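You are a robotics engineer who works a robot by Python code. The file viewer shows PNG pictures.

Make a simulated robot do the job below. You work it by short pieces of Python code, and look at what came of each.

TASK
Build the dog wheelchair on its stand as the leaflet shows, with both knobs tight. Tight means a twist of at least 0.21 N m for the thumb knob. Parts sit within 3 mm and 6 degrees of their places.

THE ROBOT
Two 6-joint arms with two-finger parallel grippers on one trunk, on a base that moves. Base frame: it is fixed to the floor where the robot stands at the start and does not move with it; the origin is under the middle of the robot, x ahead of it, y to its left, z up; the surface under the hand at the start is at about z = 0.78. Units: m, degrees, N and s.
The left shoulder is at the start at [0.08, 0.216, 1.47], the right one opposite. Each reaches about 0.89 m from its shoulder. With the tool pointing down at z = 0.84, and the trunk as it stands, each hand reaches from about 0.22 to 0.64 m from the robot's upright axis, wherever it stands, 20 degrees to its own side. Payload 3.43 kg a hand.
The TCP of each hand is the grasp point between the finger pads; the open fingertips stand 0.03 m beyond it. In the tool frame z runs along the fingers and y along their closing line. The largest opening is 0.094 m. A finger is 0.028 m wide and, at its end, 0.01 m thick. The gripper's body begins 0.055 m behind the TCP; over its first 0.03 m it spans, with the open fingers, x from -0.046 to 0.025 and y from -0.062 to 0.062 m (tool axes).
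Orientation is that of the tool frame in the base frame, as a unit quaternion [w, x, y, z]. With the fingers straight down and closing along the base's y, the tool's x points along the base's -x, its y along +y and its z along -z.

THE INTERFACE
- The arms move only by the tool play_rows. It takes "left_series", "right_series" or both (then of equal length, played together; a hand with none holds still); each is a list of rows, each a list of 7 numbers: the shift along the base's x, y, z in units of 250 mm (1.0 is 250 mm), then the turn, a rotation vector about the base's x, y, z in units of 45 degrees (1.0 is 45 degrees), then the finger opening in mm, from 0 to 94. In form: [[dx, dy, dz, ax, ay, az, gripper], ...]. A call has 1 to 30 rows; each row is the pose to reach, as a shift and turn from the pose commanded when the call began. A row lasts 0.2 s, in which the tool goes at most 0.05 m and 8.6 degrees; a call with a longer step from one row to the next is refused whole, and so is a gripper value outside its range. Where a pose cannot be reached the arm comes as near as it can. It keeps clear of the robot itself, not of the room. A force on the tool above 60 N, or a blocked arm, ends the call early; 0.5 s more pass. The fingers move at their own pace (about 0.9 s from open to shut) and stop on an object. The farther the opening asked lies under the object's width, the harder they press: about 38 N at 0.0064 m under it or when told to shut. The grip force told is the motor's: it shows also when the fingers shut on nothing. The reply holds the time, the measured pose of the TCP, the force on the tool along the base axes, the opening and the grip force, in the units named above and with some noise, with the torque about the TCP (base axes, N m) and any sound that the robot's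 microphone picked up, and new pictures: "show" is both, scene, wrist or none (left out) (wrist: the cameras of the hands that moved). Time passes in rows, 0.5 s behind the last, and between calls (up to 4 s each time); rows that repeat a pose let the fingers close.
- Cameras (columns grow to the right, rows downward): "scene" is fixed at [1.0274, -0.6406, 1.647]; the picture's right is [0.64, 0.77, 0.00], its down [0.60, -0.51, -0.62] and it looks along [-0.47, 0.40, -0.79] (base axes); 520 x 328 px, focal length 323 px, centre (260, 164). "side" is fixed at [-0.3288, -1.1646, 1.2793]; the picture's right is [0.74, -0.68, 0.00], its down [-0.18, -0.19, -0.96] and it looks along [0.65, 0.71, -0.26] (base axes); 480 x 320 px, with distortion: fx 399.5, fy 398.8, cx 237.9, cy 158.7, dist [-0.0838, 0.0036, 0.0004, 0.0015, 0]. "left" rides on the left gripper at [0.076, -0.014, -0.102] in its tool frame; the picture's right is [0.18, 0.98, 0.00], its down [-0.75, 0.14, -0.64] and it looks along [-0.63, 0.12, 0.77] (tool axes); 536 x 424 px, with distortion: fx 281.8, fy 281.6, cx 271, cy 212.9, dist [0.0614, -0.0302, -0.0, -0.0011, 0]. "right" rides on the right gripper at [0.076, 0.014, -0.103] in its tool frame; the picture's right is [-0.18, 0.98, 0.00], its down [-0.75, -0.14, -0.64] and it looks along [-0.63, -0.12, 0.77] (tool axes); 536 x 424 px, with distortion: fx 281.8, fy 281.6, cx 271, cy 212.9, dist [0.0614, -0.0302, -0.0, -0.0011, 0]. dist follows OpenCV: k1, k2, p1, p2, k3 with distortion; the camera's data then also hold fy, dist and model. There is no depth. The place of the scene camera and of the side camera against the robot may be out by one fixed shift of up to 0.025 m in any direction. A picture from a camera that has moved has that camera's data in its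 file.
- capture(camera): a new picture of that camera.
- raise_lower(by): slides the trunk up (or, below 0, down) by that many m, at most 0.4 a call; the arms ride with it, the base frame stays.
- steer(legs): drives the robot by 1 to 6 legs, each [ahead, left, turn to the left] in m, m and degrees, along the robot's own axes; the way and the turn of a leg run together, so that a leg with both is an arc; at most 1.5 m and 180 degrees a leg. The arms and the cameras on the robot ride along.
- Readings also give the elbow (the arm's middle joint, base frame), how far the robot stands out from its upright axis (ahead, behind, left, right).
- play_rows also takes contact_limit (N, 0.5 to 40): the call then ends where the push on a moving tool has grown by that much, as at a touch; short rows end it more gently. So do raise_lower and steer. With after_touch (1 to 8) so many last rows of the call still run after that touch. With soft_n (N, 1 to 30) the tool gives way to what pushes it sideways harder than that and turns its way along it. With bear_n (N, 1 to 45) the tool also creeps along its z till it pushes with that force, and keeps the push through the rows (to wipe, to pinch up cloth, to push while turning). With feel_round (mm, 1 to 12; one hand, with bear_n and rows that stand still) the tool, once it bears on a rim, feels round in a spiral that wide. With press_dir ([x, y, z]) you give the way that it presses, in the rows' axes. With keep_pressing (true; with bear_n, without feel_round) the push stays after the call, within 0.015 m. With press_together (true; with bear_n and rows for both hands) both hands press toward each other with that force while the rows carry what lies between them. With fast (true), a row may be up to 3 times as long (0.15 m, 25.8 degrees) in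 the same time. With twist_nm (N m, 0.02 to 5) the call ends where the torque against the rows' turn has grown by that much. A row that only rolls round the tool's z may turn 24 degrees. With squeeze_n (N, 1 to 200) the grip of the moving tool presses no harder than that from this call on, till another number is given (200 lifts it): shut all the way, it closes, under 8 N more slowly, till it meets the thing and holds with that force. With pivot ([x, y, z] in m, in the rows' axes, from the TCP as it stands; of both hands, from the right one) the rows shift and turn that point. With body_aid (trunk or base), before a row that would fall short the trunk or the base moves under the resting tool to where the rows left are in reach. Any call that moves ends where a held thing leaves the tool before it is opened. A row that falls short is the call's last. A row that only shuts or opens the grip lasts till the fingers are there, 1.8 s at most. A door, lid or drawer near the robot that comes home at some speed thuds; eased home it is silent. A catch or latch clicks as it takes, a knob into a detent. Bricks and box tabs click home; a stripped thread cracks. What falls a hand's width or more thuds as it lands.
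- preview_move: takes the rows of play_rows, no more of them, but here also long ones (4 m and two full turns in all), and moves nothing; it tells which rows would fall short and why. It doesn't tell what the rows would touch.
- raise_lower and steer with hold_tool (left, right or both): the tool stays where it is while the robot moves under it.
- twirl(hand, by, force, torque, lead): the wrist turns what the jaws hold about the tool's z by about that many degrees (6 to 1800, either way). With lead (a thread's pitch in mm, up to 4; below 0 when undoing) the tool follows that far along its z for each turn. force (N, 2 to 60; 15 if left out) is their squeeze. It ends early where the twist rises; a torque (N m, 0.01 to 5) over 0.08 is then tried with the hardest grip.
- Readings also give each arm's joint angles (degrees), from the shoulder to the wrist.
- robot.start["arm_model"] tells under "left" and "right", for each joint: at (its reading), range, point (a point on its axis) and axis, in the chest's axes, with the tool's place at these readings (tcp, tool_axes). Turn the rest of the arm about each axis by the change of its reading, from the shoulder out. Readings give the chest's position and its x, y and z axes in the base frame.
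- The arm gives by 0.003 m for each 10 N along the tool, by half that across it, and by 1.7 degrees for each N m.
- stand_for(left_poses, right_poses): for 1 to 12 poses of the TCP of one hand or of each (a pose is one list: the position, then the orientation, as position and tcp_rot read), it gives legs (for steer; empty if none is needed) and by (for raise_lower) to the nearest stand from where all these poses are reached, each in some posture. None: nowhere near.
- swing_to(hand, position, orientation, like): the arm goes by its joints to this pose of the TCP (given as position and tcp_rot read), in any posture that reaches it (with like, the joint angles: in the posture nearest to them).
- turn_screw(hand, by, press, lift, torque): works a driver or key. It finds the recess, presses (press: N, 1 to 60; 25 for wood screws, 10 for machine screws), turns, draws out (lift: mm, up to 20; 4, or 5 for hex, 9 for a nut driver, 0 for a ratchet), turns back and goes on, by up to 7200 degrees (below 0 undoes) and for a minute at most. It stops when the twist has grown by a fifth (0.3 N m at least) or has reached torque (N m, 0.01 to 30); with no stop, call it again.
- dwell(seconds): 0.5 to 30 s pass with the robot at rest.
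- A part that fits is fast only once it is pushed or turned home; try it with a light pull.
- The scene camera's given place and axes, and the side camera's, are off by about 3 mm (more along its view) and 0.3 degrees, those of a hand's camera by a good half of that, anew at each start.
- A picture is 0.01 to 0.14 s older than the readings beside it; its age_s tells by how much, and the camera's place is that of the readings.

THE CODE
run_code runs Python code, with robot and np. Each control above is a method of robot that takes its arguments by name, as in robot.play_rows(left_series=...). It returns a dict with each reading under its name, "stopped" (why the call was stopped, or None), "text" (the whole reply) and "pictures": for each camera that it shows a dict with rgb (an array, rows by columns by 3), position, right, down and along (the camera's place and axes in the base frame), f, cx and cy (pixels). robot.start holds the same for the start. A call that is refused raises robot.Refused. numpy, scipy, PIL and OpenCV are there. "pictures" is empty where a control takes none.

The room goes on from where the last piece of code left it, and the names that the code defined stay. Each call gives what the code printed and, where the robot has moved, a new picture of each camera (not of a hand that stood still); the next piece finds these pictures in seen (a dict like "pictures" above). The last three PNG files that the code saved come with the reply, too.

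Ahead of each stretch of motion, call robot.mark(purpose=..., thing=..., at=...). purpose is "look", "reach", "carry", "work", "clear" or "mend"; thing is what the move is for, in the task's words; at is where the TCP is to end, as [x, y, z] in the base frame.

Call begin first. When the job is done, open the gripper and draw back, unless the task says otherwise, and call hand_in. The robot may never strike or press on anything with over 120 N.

Request:
begin()

```text
The code runs in /workdir/runs/start0.
clock: 0.0
left_position: [0.661, 0.0701, 1.1454]
left_tcp_rot: [0.0, 0.0, 1.0, 0.0]
left_ft_force: [-0.1, 0.5, -0.3]
left_wrist_torque: [0.0, -0.01, -0.01]
left_grip_width: 0.0941
left_grasp_force: 0.0
left_joint angles: [-14.0, 47.9, 0.0, 66.5, 0.0, -114.4, 14.0]
left_elbow: [0.3675, 0.1436, 1.2547]
right_position: [0.4305, -0.3194, 0.9995]
right_tcp_rot: [0.0, 0.0, 1.0, 0.0]
right_ft_force: [-0.2, -0.3, -0.1]
right_wrist_torque: [-0.01, 0.02, 0.04]
right_grip_width: 0.0941
right_grasp_force: 0.0
right_joint angles: [16.5, 3.7, 0.0, 110.2, 0.0, -113.9, -16.6]
right_elbow: [0.1398, -0.2356, 1.1102]
trunk travel left (down, up): [-0.801, 0.039]
robot x, y, heading: [0.0031, -0.0025, 0.1]
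stands out: [0.708, 0.332, 0.304, 0.382]
chest position: [0.0005, 0.0, 1.4688]
chest axes: [[1.0, 0.0, -0.0003], [0.0, 1.0, 0.0001], [0.0003, -0.0001, 1.0]]
at 0 s; pictures: scene, right, left, side
```

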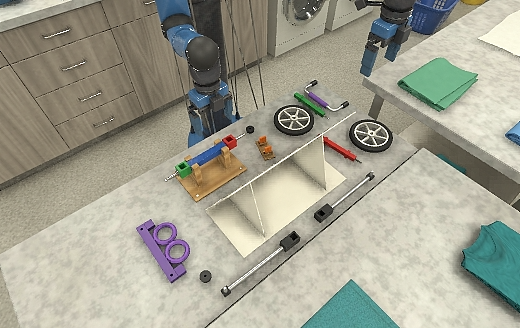

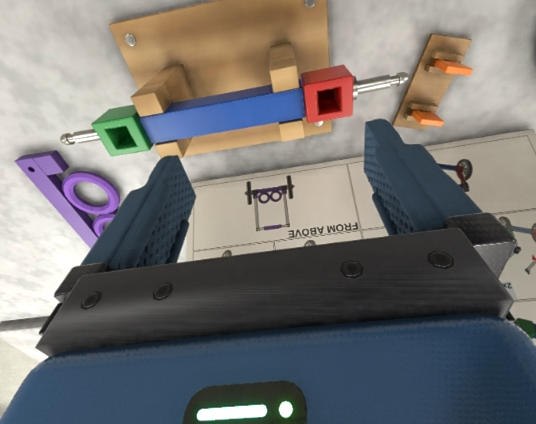

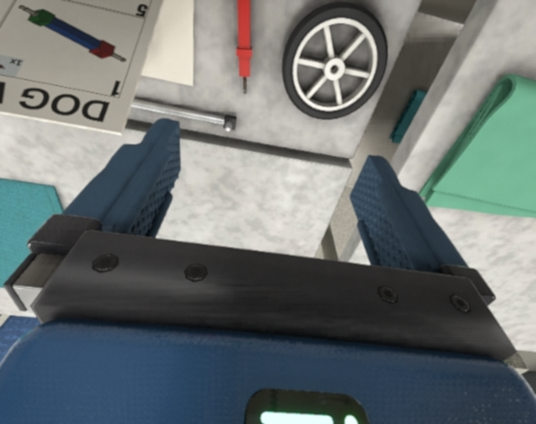

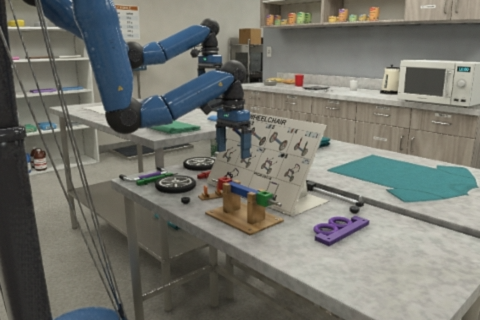

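```python
import cv2, os
from PIL import Image
print(robot.start.keys())
for k,v in robot.start['pictures'].items():
    print(k,{a:(b if a!='rgb' else b.shape) for a,b in v.items()})
print(robot.start['arm_model'])
def up(p,box=None,s=3,name='a.png'):
    im=p['rgb'] if isinstance(p,dict) else p
    if box: im=im[box[1]:box[3],box[0]:box[2]]
    im=cv2.resize(im,None,fx=s,fy=s,interpolation=cv2.INTER_CUBIC)
    Image.fromarray(im).save(name)
P0=robot.start['pictures']
up(P0['scene'],(120,60,420,310),4,'a.png')
up(P0['side'],(110,90,390,260),5,'b.png')
up(P0['right'],None,2,'c.png')
```

```text
dict_keys(['stopped', 'text', 'clock', 'left_position', 'left_tcp_rot', 'left_ft_force', 'left_wrist_torque', 'left_grip_width', 'left_grasp_force', 'left_joint angles', 'left_elbow', 'right_position', 'right_tcp_rot', 'right_ft_force', 'right_wrist_torque', 'right_grip_width', 'right_grasp_force', 'right_joint angles', 'right_elbow', 'trunk travel left (down, up)', 'robot x, y, heading', 'stands out', 'chest position', 'chest axes', 'pictures', 'arm_model'])
scene {'position': array([ 1.0274, -0.6406,  1.647 ]), 'right': array([0.6416, 0.7671, 0.    ]), 'down': array([ 0.6043, -0.5054, -0.616 ]), 'along': array([-0.4725,  0.3952, -0.7878]), 'f': 323.2, 'cx': 260.0, 'cy': 164.0, 'age_s': 0.095, 'rgb': (328, 520, 3)}
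right {'position': array([ 0.3543, -0.3059,  1.1015]), 'right': array([ 1.848e-01,  9.828e-01, -7.000e-04]), 'down': array([ 0.7547, -0.1415,  0.6407]), 'along': array([ 0.6295, -0.1189, -0.7679]), 'f': 281.8, 'cx': 271.0, 'cy': 212.9, 'fy': 281.6, 'dist': array([ 0.0614, -0.0302, -0.    , -0.0011,  0.    ]), 'model': 'radial', 'age_s': 0.041, 'rgb': (424, 536, 3)}
left {'position': array([0.5853, 0.0575, 1.2482]), 'right': array([-1.837e-01,  9.829e-01,  5.000e-04]), 'down': array([0.753 , 0.1404, 0.6428]), 'along': array([ 0.6318,  0.1185, -0.766 ]), 'f': 281.8, 'cx': 271.0, 'cy': 212.9, 'fy': 281.6, 'dist': array([ 0.0614, -0.0302, -0.    , -0.0011,  0.    ]), 'model': 'radial', 'age_s': 0.016, 'rgb': (424, 536, 3)}
side {'position': array([-0.3288, -1.1646,  1.2793]), 'right': array([ 0.7363, -0.6767,  0.    ]), 'down': array([-0.1786, -0.1943, -0.9645]), 'along': array([ 0.6527,  0.7102, -0.2639]), 'f': 399.5, 'cx': 237.9, 'cy': 158.7, 'fy': 398.8, 'dist': array([-0.0838,  0.0036,  0.0004,  0.0015,  0.    ]), 'model': 'radial', 'age_s': 0.101, 'rgb': (320, 480, 3)}
{'left': {'at': [-14.03, 47.86, 0.0, 66.55, 0.0, -114.4, 14.02], 'range': [[-107.0, 107.0], [-66.0, 124.0], [0.0, 0.0], [2.0, 147.0], [-164.0, 164.0], [-115.0, 115.0], [-172.0, 172.0]], 'point': [[0.0796, 0.2157, 0.1021], [0.0796, 0.2157, 0.0002], [0.1579, 0.1962, -0.0727], [0.3645, 0.1445, -0.2154], [0.4691, 0.1184, -0.2071], [0.6599, 0.0707, -0.1178], [0.6599, 0.0707, -0.1878]], 'axis': [[-0.0003, 0.0001, 1.0], [-0.2424, -0.9702, 0.0], [0.0, 0.0, 0.0], [-0.2424, -0.9702, 0.0], [-0.8833, 0.2207, -0.4135], [-0.2424, -0.9702, -0.0001], [-0.0004, 0.0, 1.0]], 'slides': [False, False, False, False, False, False, False], 'tcp': [0.6599, 0.0707, -0.3228], 'tool_axes': [[-1.0, 0.0002, -0.0004], [0.0002, 1.0, 0.0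], [0.0004, 0.0, -1.0]]}, 'right': {'at': [16.55, 3.7, 0.0, 110.17, 0.0, -113.87, -16.55], 'range': [[-107.0, 107.0], [-66.0, 124.0], [0.0, 0.0], [2.0, 147.0], [-164.0, 164.0], [-115.0, 115.0], [-172.0, 172.0]], 'point': [[0.0796, -0.2155, 0.1021], [0.0796, -0.2155, 0.0002], [0.0864, -0.2175, -0.1083], [0.1375, -0.2327, -0.359], [0.2409, -0.2635, -0.3517], [0.4302, -0.3197, -0.2643], [0.4302, -0.3197, -0.3343]], 'axis': [[0.0003, -0.0001, -1.0], [-0.2849, -0.9586, 0.0], [0.0, 0.0, 0.0], [-0.2849, -0.9586, 0.0], [0.8765, -0.2605, 0.4049], [-0.2849, -0.9586, 0.0001], [0.0002, -0.0001, -1.0]], 'slides': [False, False, False, False, False, False, False], 'tcp': [0.4303, -0.3197, -0.4693], 'tool_axes': [[-1.0, 0.0, -0.0002], [0.0, 1.0, -0.0001], [0.0002, -0.0001, -1.0]]}}
at 0 s; pictures: a.png, b.png, c.png
```

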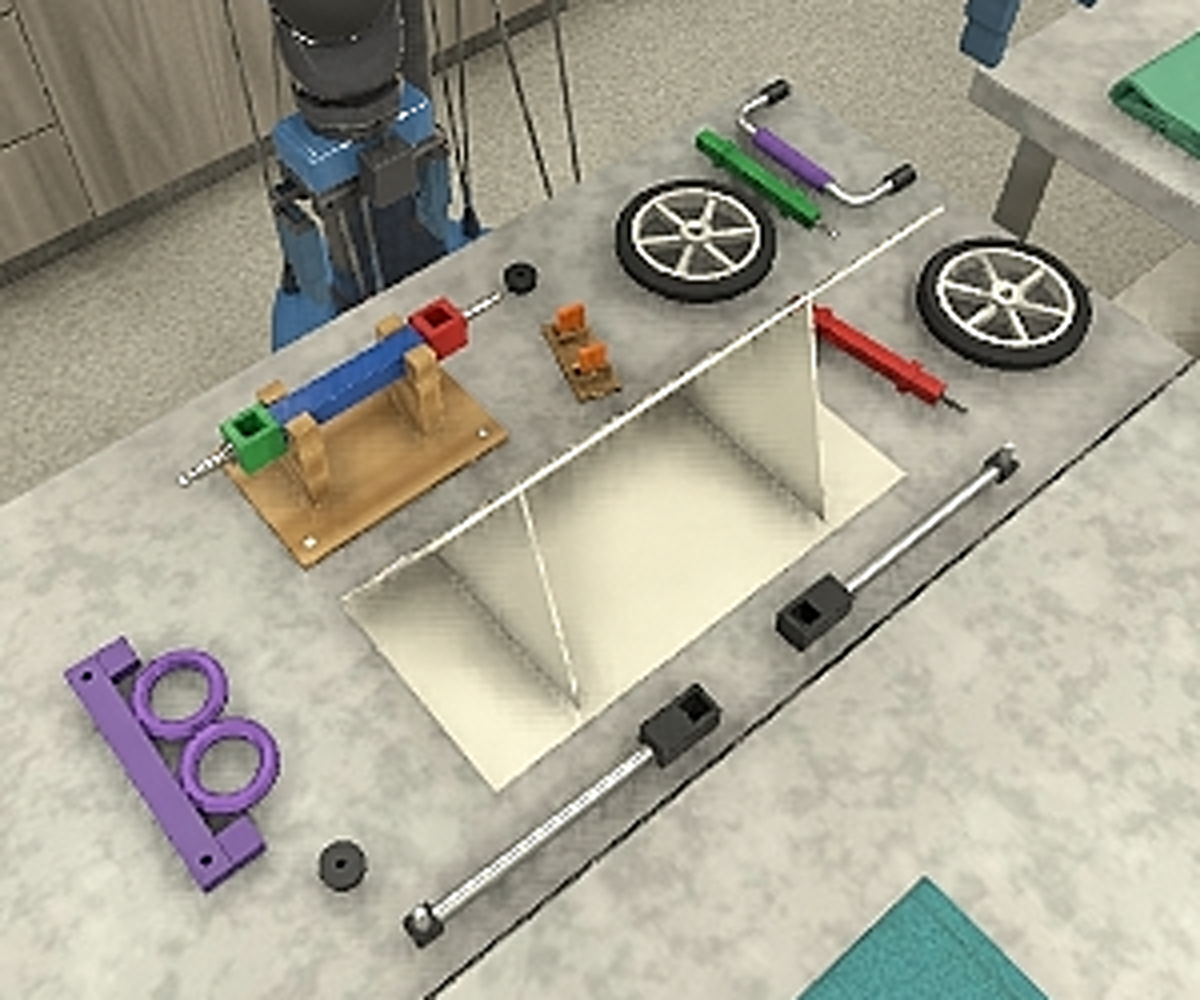

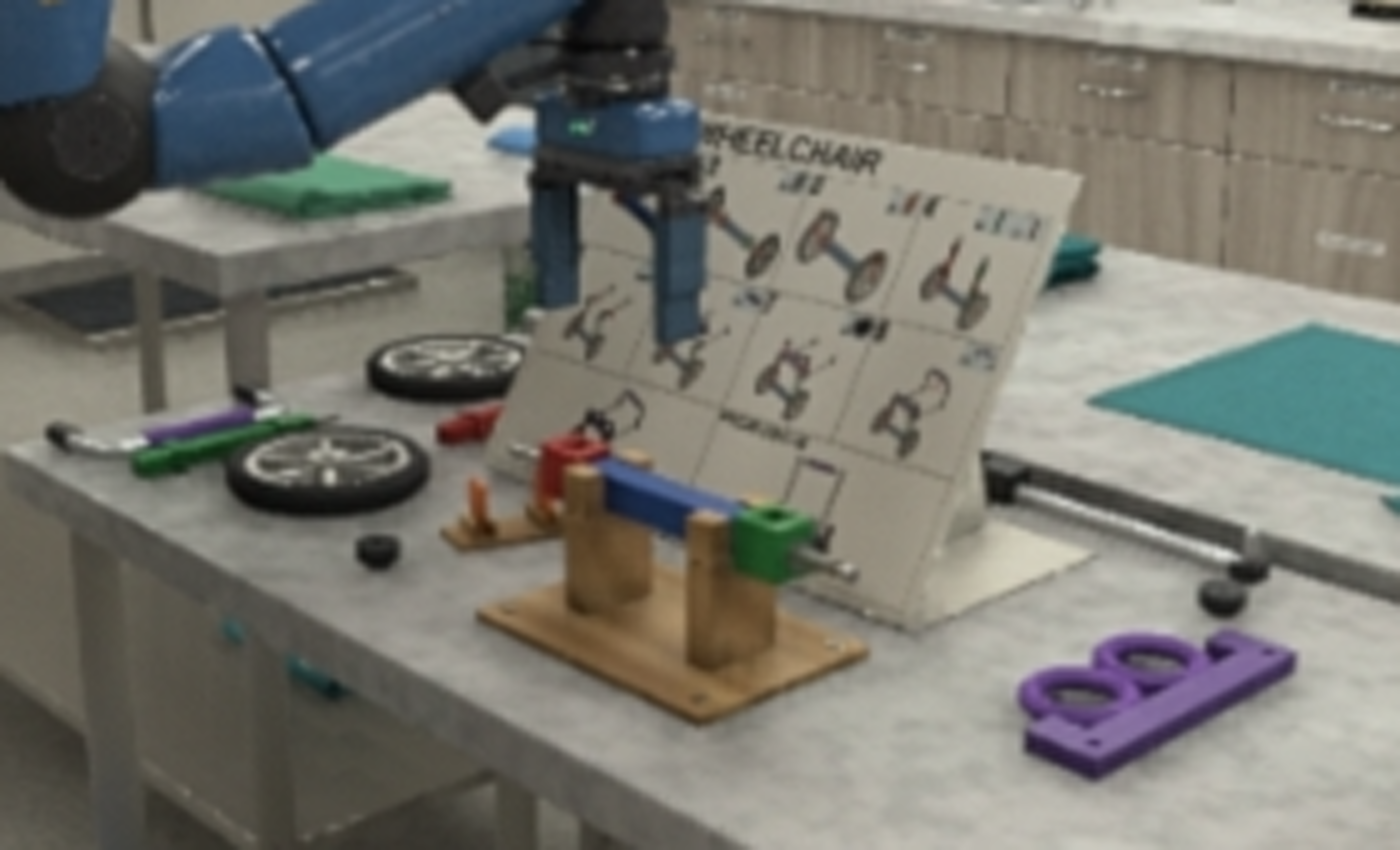

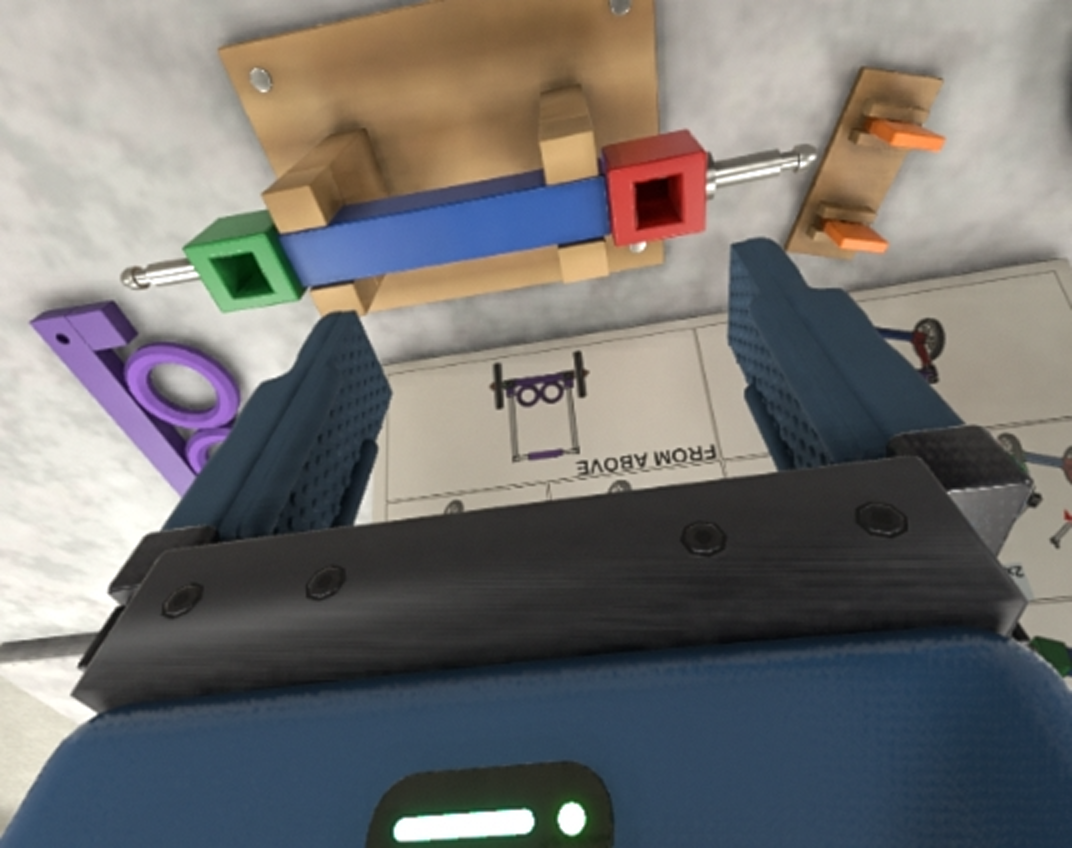

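```python
from scipy.spatial.transform import Rotation as Rot
from scipy.optimize import least_squares
np.set_printoptions(precision=4,suppress=True,linewidth=150)
def camR(p): 
    R=np.stack([p['right'],p['down'],p['along']],1).astype(float)
    u,s,vt=np.linalg.svd(R); return u@vt
def camK(p): return np.array([[p['f'],0,p['cx']],[0,p.get('fy',p['f']),p['cy']],[0,0,1.]])
def camD(p): return np.array(p.get('dist',np.zeros(5)),float)
def proj(p,X):
    X=np.atleast_2d(np.array(X,float)); Y=(X-p['position'])@camR(p)
    x=Y[:,0]/Y[:,2]; y=Y[:,1]/Y[:,2]; k1,k2,p1,p2,k3=camD(p); r2=x*x+y*y
    rad=1+k1*r2+k2*r2*r2+k3*r2**3
    xd=x*rad+2*p1*x*y+p2*(r2+2*x*x); yd=y*rad+p1*(r2+2*y*y)+2*p2*x*y
    K=camK(p); o=np.stack([K[0,0]*xd+K[0,2],K[1,1]*yd+K[1,2]],1)
    o[(Y[:,2]<=0)|(r2>3.0)]=-1e4
    return o
def ray(p,uv):
    uv=np.array(uv,float).reshape(-1,1,2)
    n=cv2.undistortPointsIter(uv,camK(p),camD(p),None,None,(3,50,1e-9)).reshape(-1,2)
    d=np.c_[n,np.ones(len(n))]@camR(p).T
    return d/np.linalg.norm(d,axis=1,keepdims=True)
def onz(p,uv,z):
    d=ray(p,uv); t=(z-p['position'][2])/d[:,2]; return (p['position']+d*t[:,None]).squeeze()
def onplane(p,uv,o,n):
    d=ray(p,uv); t=((np.array(o)-p['position'])@n)/(d@n); return (p['position']+d*t[:,None]).squeeze()
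def tri(*obs):
    A=np.zeros((3,3));b=np.zeros(3)
    for p,uv in obs:
        d=ray(p,uv)[0]; M=np.eye(3)-np.outer(d,d); A+=M; b+=M@p['position']
    X=np.linalg.solve(A,b)
    return X,[np.round(proj(p,X)[0]-uv,1).tolist() for p,uv in obs]
def avgcap(cam,n=8):
    ps=[robot.capture(camera=cam) for i in range(n)]
    ps=[q['pictures'][cam] if 'pictures' in q else q for q in ps]
    o=dict(ps[-1]); o['rgb']=np.mean([q['rgb'].astype(float) for q in ps],0).round().astype(np.uint8)
    return o
r=robot.capture(camera='scene'); print(r.keys())
S0=avgcap('scene'); D0=avgcap('side'); R0=avgcap('right'); L0=avgcap('left')
def rect(p,o,ex,ey,w,h,res):
    o=np.array(o,float);ex=np.array(ex,float);ey=np.array(ey,float)
    nx=int(w/res);ny=int(h/res)
    gx,gy=np.meshgrid((np.arange(nx)+.5)*res,(np.arange(ny)+.5)*res)
    X=o+gx.reshape(-1,1)*ex+gy.reshape(-1,1)*ey
    uv=proj(p,X).astype(np.float32).reshape(ny,nx,2)
    return cv2.remap(p['rgb'],uv[...,0],uv[...,1],cv2.INTER_CUBIC)
def top(p,z,x0,x1,y0,y1,res,name=None,grid=0.05):
    # x up, y left
    im=rect(p,[x1,y1,z],[0,-1,0],[-1,0,0],y1-y0,x1-x0,res).copy()
    ov=im.copy()
    for x in np.arange(np.ceil(x0/grid)*grid,x1,grid):
        v=int((x1-x)/res); cv2.line(ov,(0,v),(im.shape[1],v),(0,255,255),1); cv2.putText(im,'%.2f'%x,(2,v-2),0,0.45,(255,0,0),1);cv2.putText(ov,'%.2f'%x,(2,v-2),0,0.45,(255,0,0),1)
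    for y in np.arange(np.ceil(y0/grid)*grid,y1,grid):
        u=int((y1-y)/res); cv2.line(ov,(u,0),(u,im.shape[0]),(0,255,255),1); cv2.putText(im,'%.2f'%y,(u+2,12),0,0.45,(255,0,0),1);cv2.putText(ov,'%.2f'%y,(u+2,12),0,0.45,(255,0,0),1)
    im=cv2.addWeighted(im,0.7,ov,0.3,0)
    if name: Image.fromarray(im).save(name)
    return im
top(S0,0.785,0.2,0.85,-0.7,0.25,0.0007,'a.png')
up(D0,(110,90,390,260),5,'b.png')
up(L0,None,2,'c.png')
```

```text
dict_keys(['stopped', 'text', 'taken', 'pictures'])
at 0 s; pictures: a.png, b.png, c.png
```

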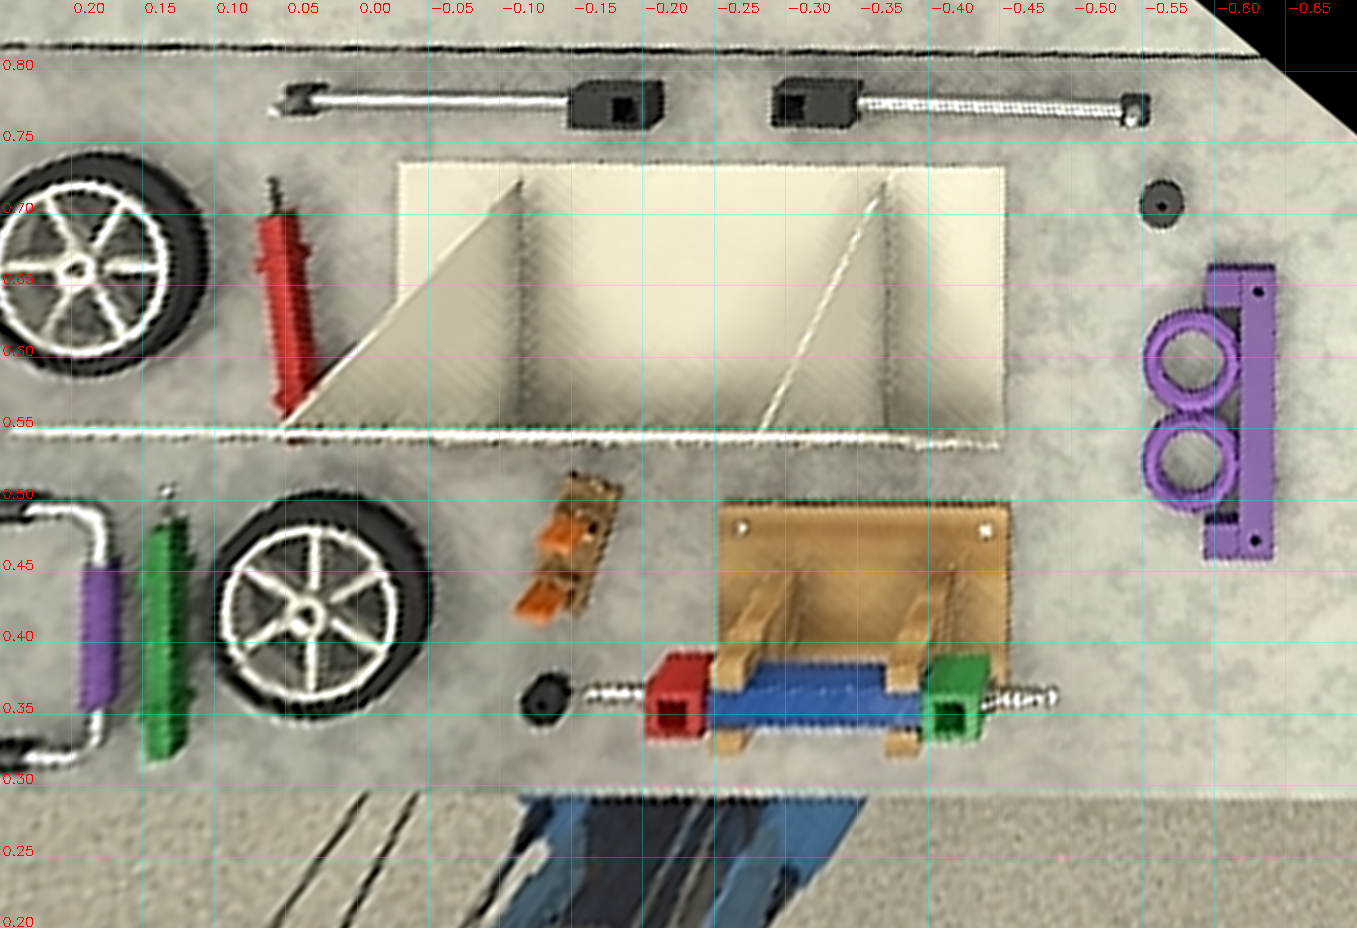

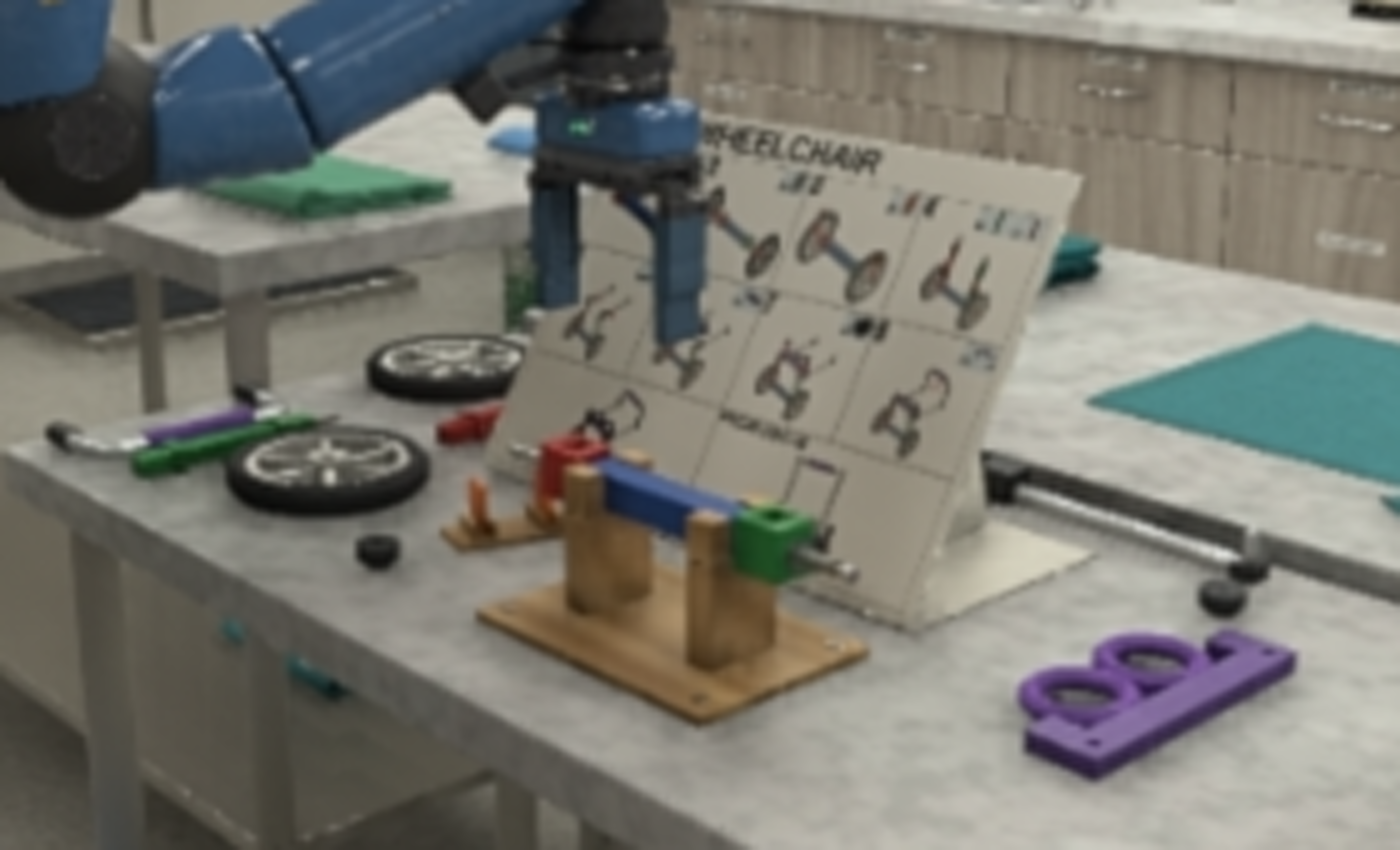

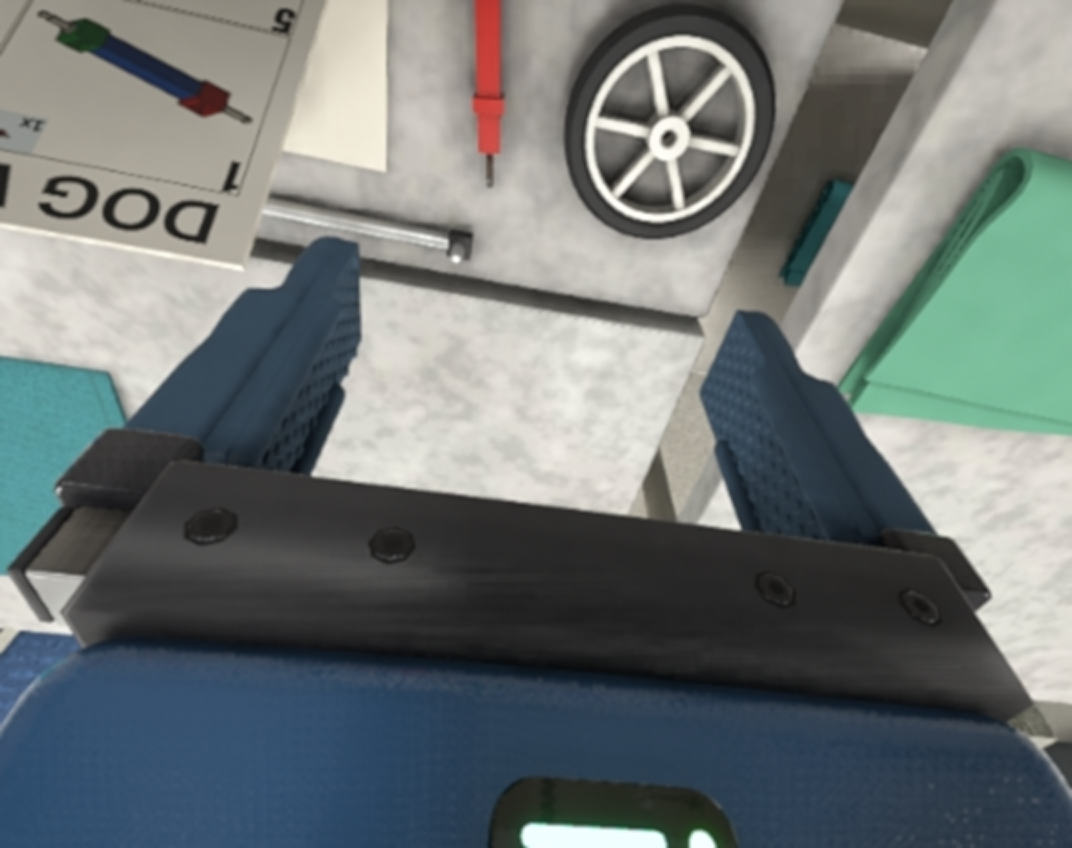

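```python
print('BR',tri((S0,(206,209.5)),(D0,(292,216))))
print('TL',tri((S0,(355.5,112)),(L0,(122,133))))
AM=robot.start['arm_model']
CH=np.array(robot.start['chest position'])
def q2R(q): return Rot.from_quat([q[1],q[2],q[3],q[0]]).as_matrix()
def R2q(R):
    x,y,z,w=Rot.from_matrix(R).as_quat(); return [float(w),float(x),float(y),float(z)]
def rv(v,deg=None):
    v=np.array(v,float)
    if deg is not None: v=v/np.linalg.norm(v)*np.radians(deg)
    return Rot.from_rotvec(v).as_matrix()
Rx=lambda d:rv([1,0,0],d); Ry=lambda d:rv([0,1,0],d); Rz=lambda d:rv([0,0,1],d)
DOWN=np.diag([-1.,1,-1])
def fk(h,q,chest=None,head=0,pts=False):
    m=AM[h]; R=np.eye(3); t=np.zeros(3); P=[]
    for i in range(7):
        p=np.array(m['point'][i]); P.append(R@p+t)
        a=np.array(m['axis'][i],float)
        if np.linalg.norm(a)<.5: continue
        Ri=rv(a/np.linalg.norm(a)*np.radians(q[i]-m['at'][i]))
        t=t+R@(p-Ri@p); R=R@Ri
    c=CH if chest is None else np.array(chest); H=Rz(head)
    pos=c+H@(R@np.array(m['tcp'])+t); Rt=H@R@np.array(m['tool_axes']).T
    if pts: return pos,Rt,np.array([c+H@p for p in P])
    return pos,Rt
IDX=[0,1,3,4,5,6]
def ik(h,p,R,q0,chest=None,head=0):
    rg=np.array(AM[h]['range'])[IDX]
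    def f(x):
        q=np.zeros(7);q[IDX]=x; a,b=fk(h,q,chest,head)
        return np.r_[(a-p)*1000,np.degrees(Rot.from_matrix(b@R.T).as_rotvec())*3]
    x0=np.clip(np.array(q0,float)[IDX],rg[:,0]+1e-3,rg[:,1]-1e-3)
    s=least_squares(f,x0,bounds=(rg[:,0],rg[:,1]),xtol=1e-6,ftol=1e-6,max_nfev=60)
    q=np.zeros(7);q[IDX]=s.x
    return q,float(np.linalg.norm(s.fun))
ST=dict(robot.start)
CMD={h:[np.array(ST[h+'_position'],float),q2R(ST[h+'_tcp_rot']),94.0] for h in ('left','right')}
def meas(h,r=None):
    r=r or ST; return np.array(r[h+'_position'],float),q2R(r[h+'_tcp_rot'])
def sync(h):
    p,R=meas(h); CMD[h][0]=p; CMD[h][1]=R
def ang(A,B): return np.degrees(np.linalg.norm(Rot.from_matrix(A@B.T).as_rotvec()))
def slerp(A,B,t): return rv(Rot.from_matrix(B@A.T).as_rotvec()*t)@A
def path(h,wps,v=0.04,w=7.5,smooth=0.0,ease=True,start=None):
    """wps: list of (p,R,grip); None keeps the former value. Gives poses, one per row."""
    cur=list(start or CMD[h]); K=[tuple(cur)]
    for wp in wps:
        cur=[np.array(wp[0],float) if wp[0] is not None else cur[0], wp[1] if wp[1] is not None else cur[1], wp[2] if len(wp)>2 and wp[2] is not None else cur[2]]
        K.append(tuple(cur))
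    L=[max(np.linalg.norm(b[0]-a[0])/v,ang(a[1],b[1])/w,1e-3) for a,b in zip(K,K[1:])]
    S=np.r_[0,np.cumsum(L)]; T=S[-1]
    def at(s):
        s=min(max(s,0),T); i=min(np.searchsorted(S,s,side='right')-1,len(L)-1); t=(s-S[i])/L[i]; a,b=K[i],K[i+1]
        return a[0]+(b[0]-a[0])*t, slerp(a[1],b[1],t), a[2]+(b[2]-a[2])*t
    def sm(s):
        k=min(smooth,s,T-s)
        if k<=1e-6: return at(s)
        o=[at(s+k*u) for u in np.linspace(-1,1,9)]
        return np.mean([a[0] for a in o],0),Rot.from_matrix([a[1] for a in o]).mean().as_matrix(),float(np.mean([a[2] for a in o]))
    if ease and T>3:
        n=int(np.ceil(T+1.0)); wgt=np.ones(n); wgt[0]=0.6; wgt[-1]=0.4
    else:
        n=max(1,int(np.ceil(T-1e-6))); wgt=np.ones(n)
    ss=np.cumsum(wgt)/wgt.sum()*T
    return [sm(s) for s in ss]
def rows(h,poses):
    p0,R0_,g=CMD[h]
    return [list(map(float,np.r_[(p-p0)/0.25,np.degrees(Rot.from_matrix(R@R0_.T).as_rotvec())/45,min(94,max(0,g))])) for p,R,g in poses]
def report(r,hs):
    for h in hs:
        p,R=meas(h,r)
        print(h,'p',p,'err',np.round((p-CMD[h][0])*1000,1),'ang %.1f'%ang(R,CMD[h][1]),'F',r[h+'_ft_force'],'T',r[h+'_wrist_torque'],'w',r[h+'_grip_width'],'gf',r[h+'_grasp_force'],'q',r[h+'_joint angles'])
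    ex=[l for l in r['text'].split('\n') if not l.startswith(('left_','right_','trunk travel','chest','stands out','robot x','clock'))]
    print('t',r.get('clock'),'chest',r.get('chest position'),'stopped:',r['stopped'],ex)
def play(left=None,right=None,quiet=False,**kw):
    global ST
    P={h:list(v) for h,v in (('left',left),('right',right)) if v}
    n=max(len(v) for v in P.values())
    for h in P: P[h]+= [P[h][-1]]*(n-len(P[h]))
    nch=int(np.ceil(n/30)); sz=int(np.ceil(n/nch))
    for i in range(0,n,sz):
        a={h+'_series':rows(h,P[h][i:i+sz]) for h in P}
        r=robot.play_rows(**a,**kw); ST=r
        for h in P: CMD[h]=list(P[h][i:i+sz][-1])
        if r['stopped']: break
    if not quiet: report(r,P.keys())
    if r['stopped'] or kw.get('bear_n') or kw.get('soft_n'):
        for h in P: sync(h)
    return r
def check(h,poses,chest=None,head=0,q=None,every=1,verbose=True):
    q=np.array(ST[h+'_joint angles'] if q is None else q,float); chest=ST['chest position'] if chest is None else chest
    out=[]
    for i,(p,R,*_) in enumerate(poses):
        if i%every and i!=len(poses)-1: continue
        q,e=ik(h,p,R,q,chest,head); out.append((q,e))
        if verbose: print(i,np.round(p,3),np.round(q[IDX]),'ERR %.0f'%e if e>1 else '')
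    return out
def prev(left=None,right=None):
    a={h+'_series':rows(h,v[:30]) for h,v in (('left',left),('right',right)) if v}
    r=robot.preview_move(**a); print(r['text']); return r
CAMT={'right':np.array([0.076,0.014,-0.103]),'left':np.array([0.076,-0.014,-0.102])}
CAMR={h:DOWN.T@camR(P0[h]) for h in CAMT}
def vcam(h,p,R):
    c=dict(P0[h]); c['position']=p+R@CAMT[h]; M=R@CAMR[h]; c['right'],c['down'],c['along']=M.T; return c
def cap(c):
    return robot.capture(camera=c)['pictures'][c]
for h in CAMT: print(fk(h,ST[h+'_joint angles']))
print(robot.start['text'])
```

```text
BR (array([ 0.5465, -0.4514,  0.7945]), [[-0.2, 0.6], [-0.6, -0.3]])
TL (array([ 0.696 , -0.032 ,  1.0493]), [[-0.8, -0.0], [2.0, 2.6]])
(array([ 0.4308, -0.3194,  0.9997]), array([[-1.    , -0.0017,  0.0002],
       [-0.0017,  1.    , -0.0001],
       [-0.0002, -0.0001, -1.    ]]))
(array([0.6606, 0.071 , 1.1462]), array([[-1.    ,  0.    ,  0.0002],
       [ 0.    ,  1.    ,  0.    ],
       [-0.0002,  0.    , -1.    ]]))
clock: 0.0
left_position: [0.661, 0.0701, 1.1454]
left_tcp_rot: [0.0, 0.0, 1.0, 0.0]
left_ft_force: [-0.1, 0.5, -0.3]
left_wrist_torque: [0.0, -0.01, -0.01]
left_grip_width: 0.0941
left_grasp_force: 0.0
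left_joint angles: [-14.0, 47.9, 0.0, 66.5, 0.0, -114.4, 14.0]
left_elbow: [0.3675, 0.1436, 1.2547]
right_position: [0.4305, -0.3194, 0.9995]
right_tcp_rot: [0.0, 0.0, 1.0, 0.0]
right_ft_force: [-0.2, -0.3, -0.1]
right_wrist_torque: [-0.01, 0.02, 0.04]
right_grip_width: 0.0941
right_grasp_force: 0.0
right_joint angles: [16.5, 3.7, 0.0, 110.2, 0.0, -113.9, -16.6]
right_elbow: [0.1398, -0.2356, 1.1102]
trunk travel left (down, up): [-0.801, 0.039]
robot x, y, heading: [0.0031, -0.0025, 0.1]
stands out: [0.708, 0.332, 0.304, 0.382]
chest position: [0.0005, 0.0, 1.4688]
chest axes: [[1.0, 0.0, -0.0003], [0.0, 1.0, 0.0001], [0.0003, -0.0001, 1.0]]
at 0 s; pictures: none, as the robot has not moved
```

```python
def lookpose(h,c,pitch,yaw):
    R=Ry(-pitch)@Rz(yaw)@DOWN
    return np.array(c)-R@CAMT[h],R
LP=[lookpose('right',(0.395,-0.245,1.075),a,10.6) for a in (26,44,62)]
check('right',LP)
robot.mark(purpose='look',thing='leaflet',at=LP[-1][0].tolist())
LV=[]
for p,R in LP:
    r=play(right=path('right',[(p,R,None)]))
    LV.append(cap('right'))
for i,v in enumerate(LV): up(v['rgb'][::-1,::-1][150:],None,2.5,'abc'[i]+'.png')
```

```text
0 [ 0.51  -0.245  1.016] [  5.  -0. 114.   2. -88. -15.] 
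1 [ 0.522 -0.245  1.055] [  6.  -6. 121.   4. -71. -16.] 
2 [ 0.522 -0.245  1.095] [  6. -13. 125.   7. -50. -18.] 
right p [ 0.5085 -0.2454  1.0176] err [-1.1 -0.6  1.3] ang 0.3 F [-0.7, -0.1, -1.0] T [-0.01, 0.0, 0.0] w 0.0941 gf 0.1 q [5.1, -0.5, 0.0, 114.3, 2.3, -87.7, -15.2]
t 1.6 chest [0.0003, 0.0, 1.4688] stopped: None ["right joints allow a turn about the tool's z of: [180.0, -150.0]"]
right p [ 0.5215 -0.2446  1.0551] err [-0.6  0.2  0.5] ang 0.2 F [0.0, -0.1, -0.2] T [0.01, -0.03, 0.04] w 0.0941 gf 0.0 q [5.5, -6.5, 0.0, 120.8, 4.1, -70.2, -15.9]
t 2.6 chest [0.0005, 0.0001, 1.4688] stopped: None ["right joints allow a turn about the tool's z of: [180.0, -150.0]"]
right p [ 0.5219 -0.2439  1.0953] err [-0.3  0.9  0.4] ang 0.2 F [-0.6, -0.1, -0.5] T [-0.01, 0.0, -0.04] w 0.0941 gf 0.0 q [6.5, -13.0, 0.0, 125.0, 7.6, -50.5, -18.3]
t 3.8 chest [0.0003, 0.0, 1.4688] stopped: None ["right joints allow a turn about the tool's z of: [190.0, -150.0]"]
at 4 s; pictures: scene, right, side, a.png, b.png, c.png
```

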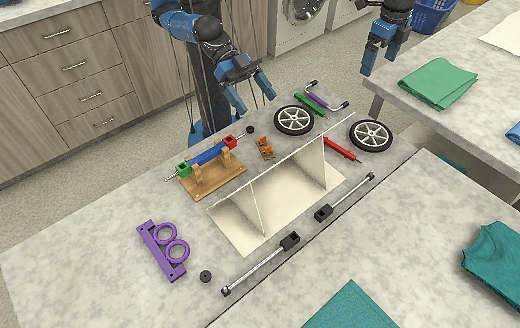

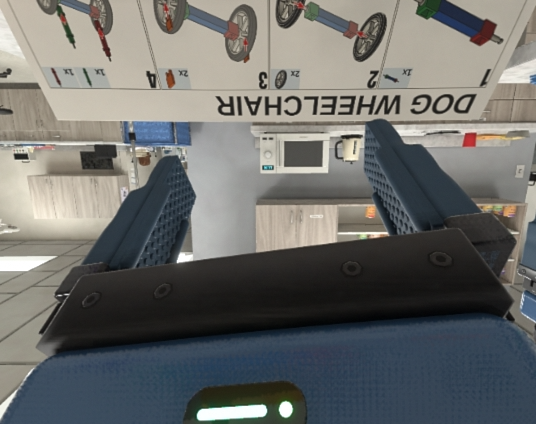

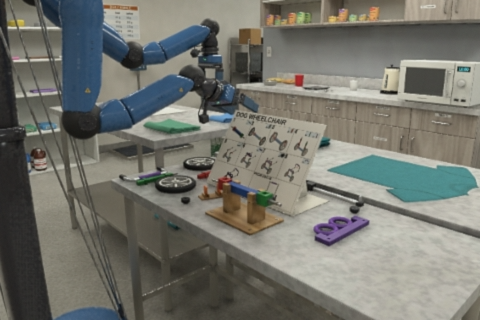

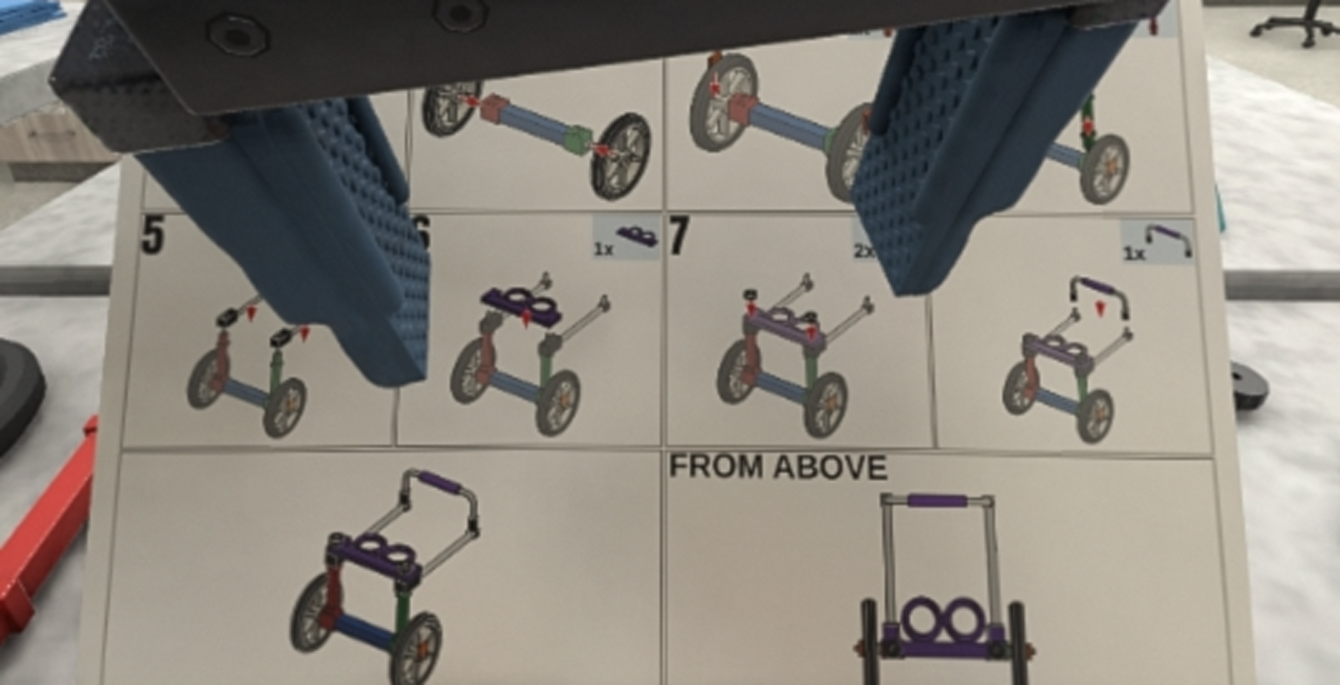

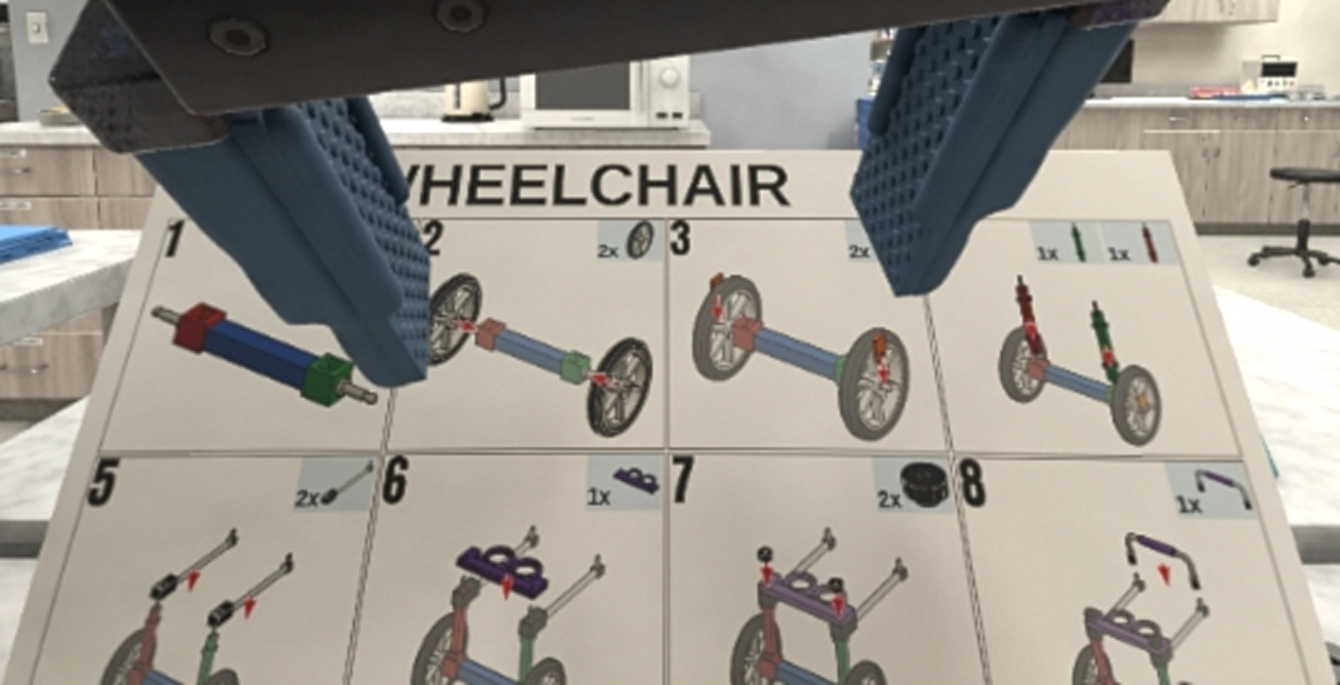

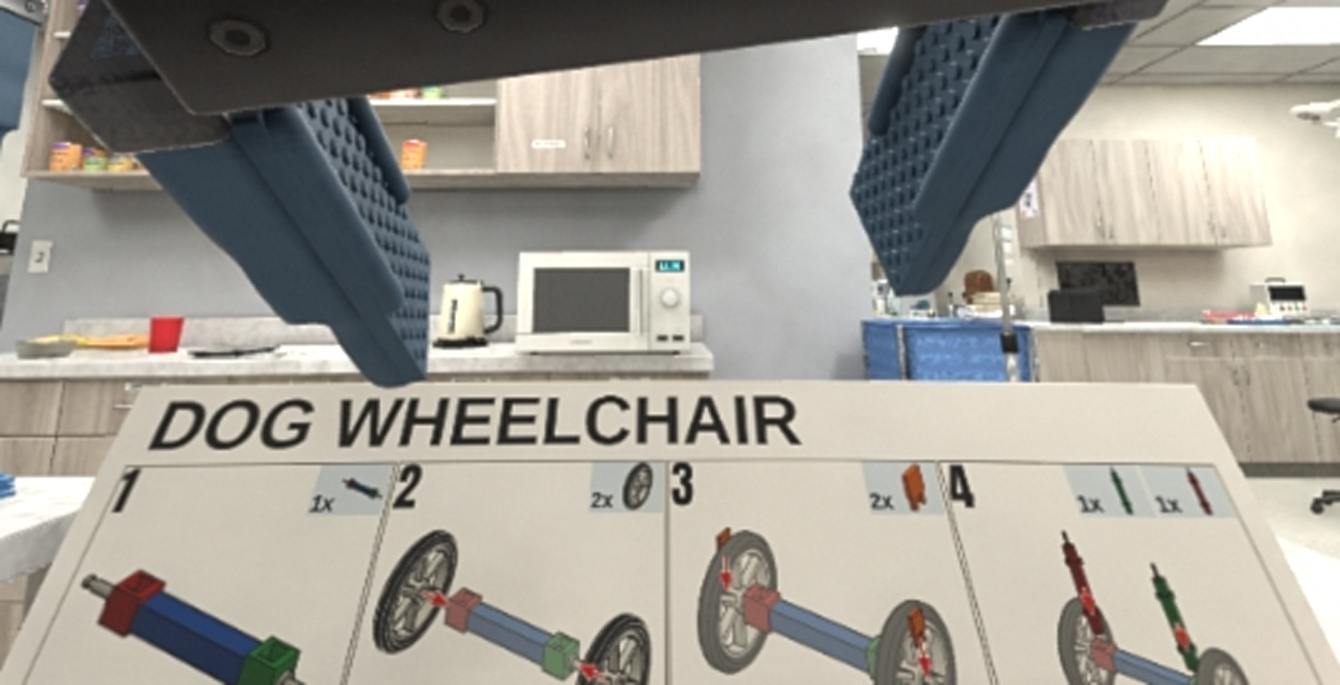

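```python
def px(u,v): return (535-(u+0.5)/2.5+0.5, 423-150-(v+0.5)/2.5+0.5)
for nm,obs in {'c1':[(LV[0],px(665,212)),(LV[1],px(667,455))],'c2':[(LV[1],px(667,219)),(LV[2],px(667,461))],'TR':[(LV[1],px(1170,151)),(LV[2],px(1195,384))],'r':[(LV[0],px(1193,217)),(LV[1],px(1240,461))]}.items(): print(nm,tri(*obs))
print(tri((LV[2],px(137,386)),(L0,(122,133))))
ey=np.array([-np.sin(np.radians(30)),0,-np.cos(np.radians(30))]); o=np.array([0.688,-0.03,1.04])
ims=[rect(v,o,[0,-1,0],ey,0.43,0.30,0.0002) for v in LV]
Image.fromarray(ims[0][850:1500,150:2000]).save('a.png')
Image.fromarray(np.vstack([ims[0][550:1050,550:2150]])).save('b.png')
Image.fromarray(np.vstack([ims[2][130:520,500:2100],ims[1][130:900,500:2100]])).save('c.png')
```

```text
c1 (array([ 0.4304, -0.2455,  1.0545]), [[-1.7, 2.1], [2.0, -2.6]])
c2 (array([ 0.7114, -0.248 ,  1.0112]), [[0.2, 0.0], [-0.2, -0.0]])
TR (array([ 0.6983, -0.4596,  1.044 ]), [[0.7, 0.3], [-0.8, -0.4]])
r (array([ 0.2698, -0.1415,  1.1435]), [[-10058.1, -10186.5], [-10039.3, -10088.9]])
(array([ 0.6971, -0.0356,  1.0444]), [[0.3, -0.2], [-0.3, 0.2]])
at 4 s; pictures: a.png, b.png, c.png
```

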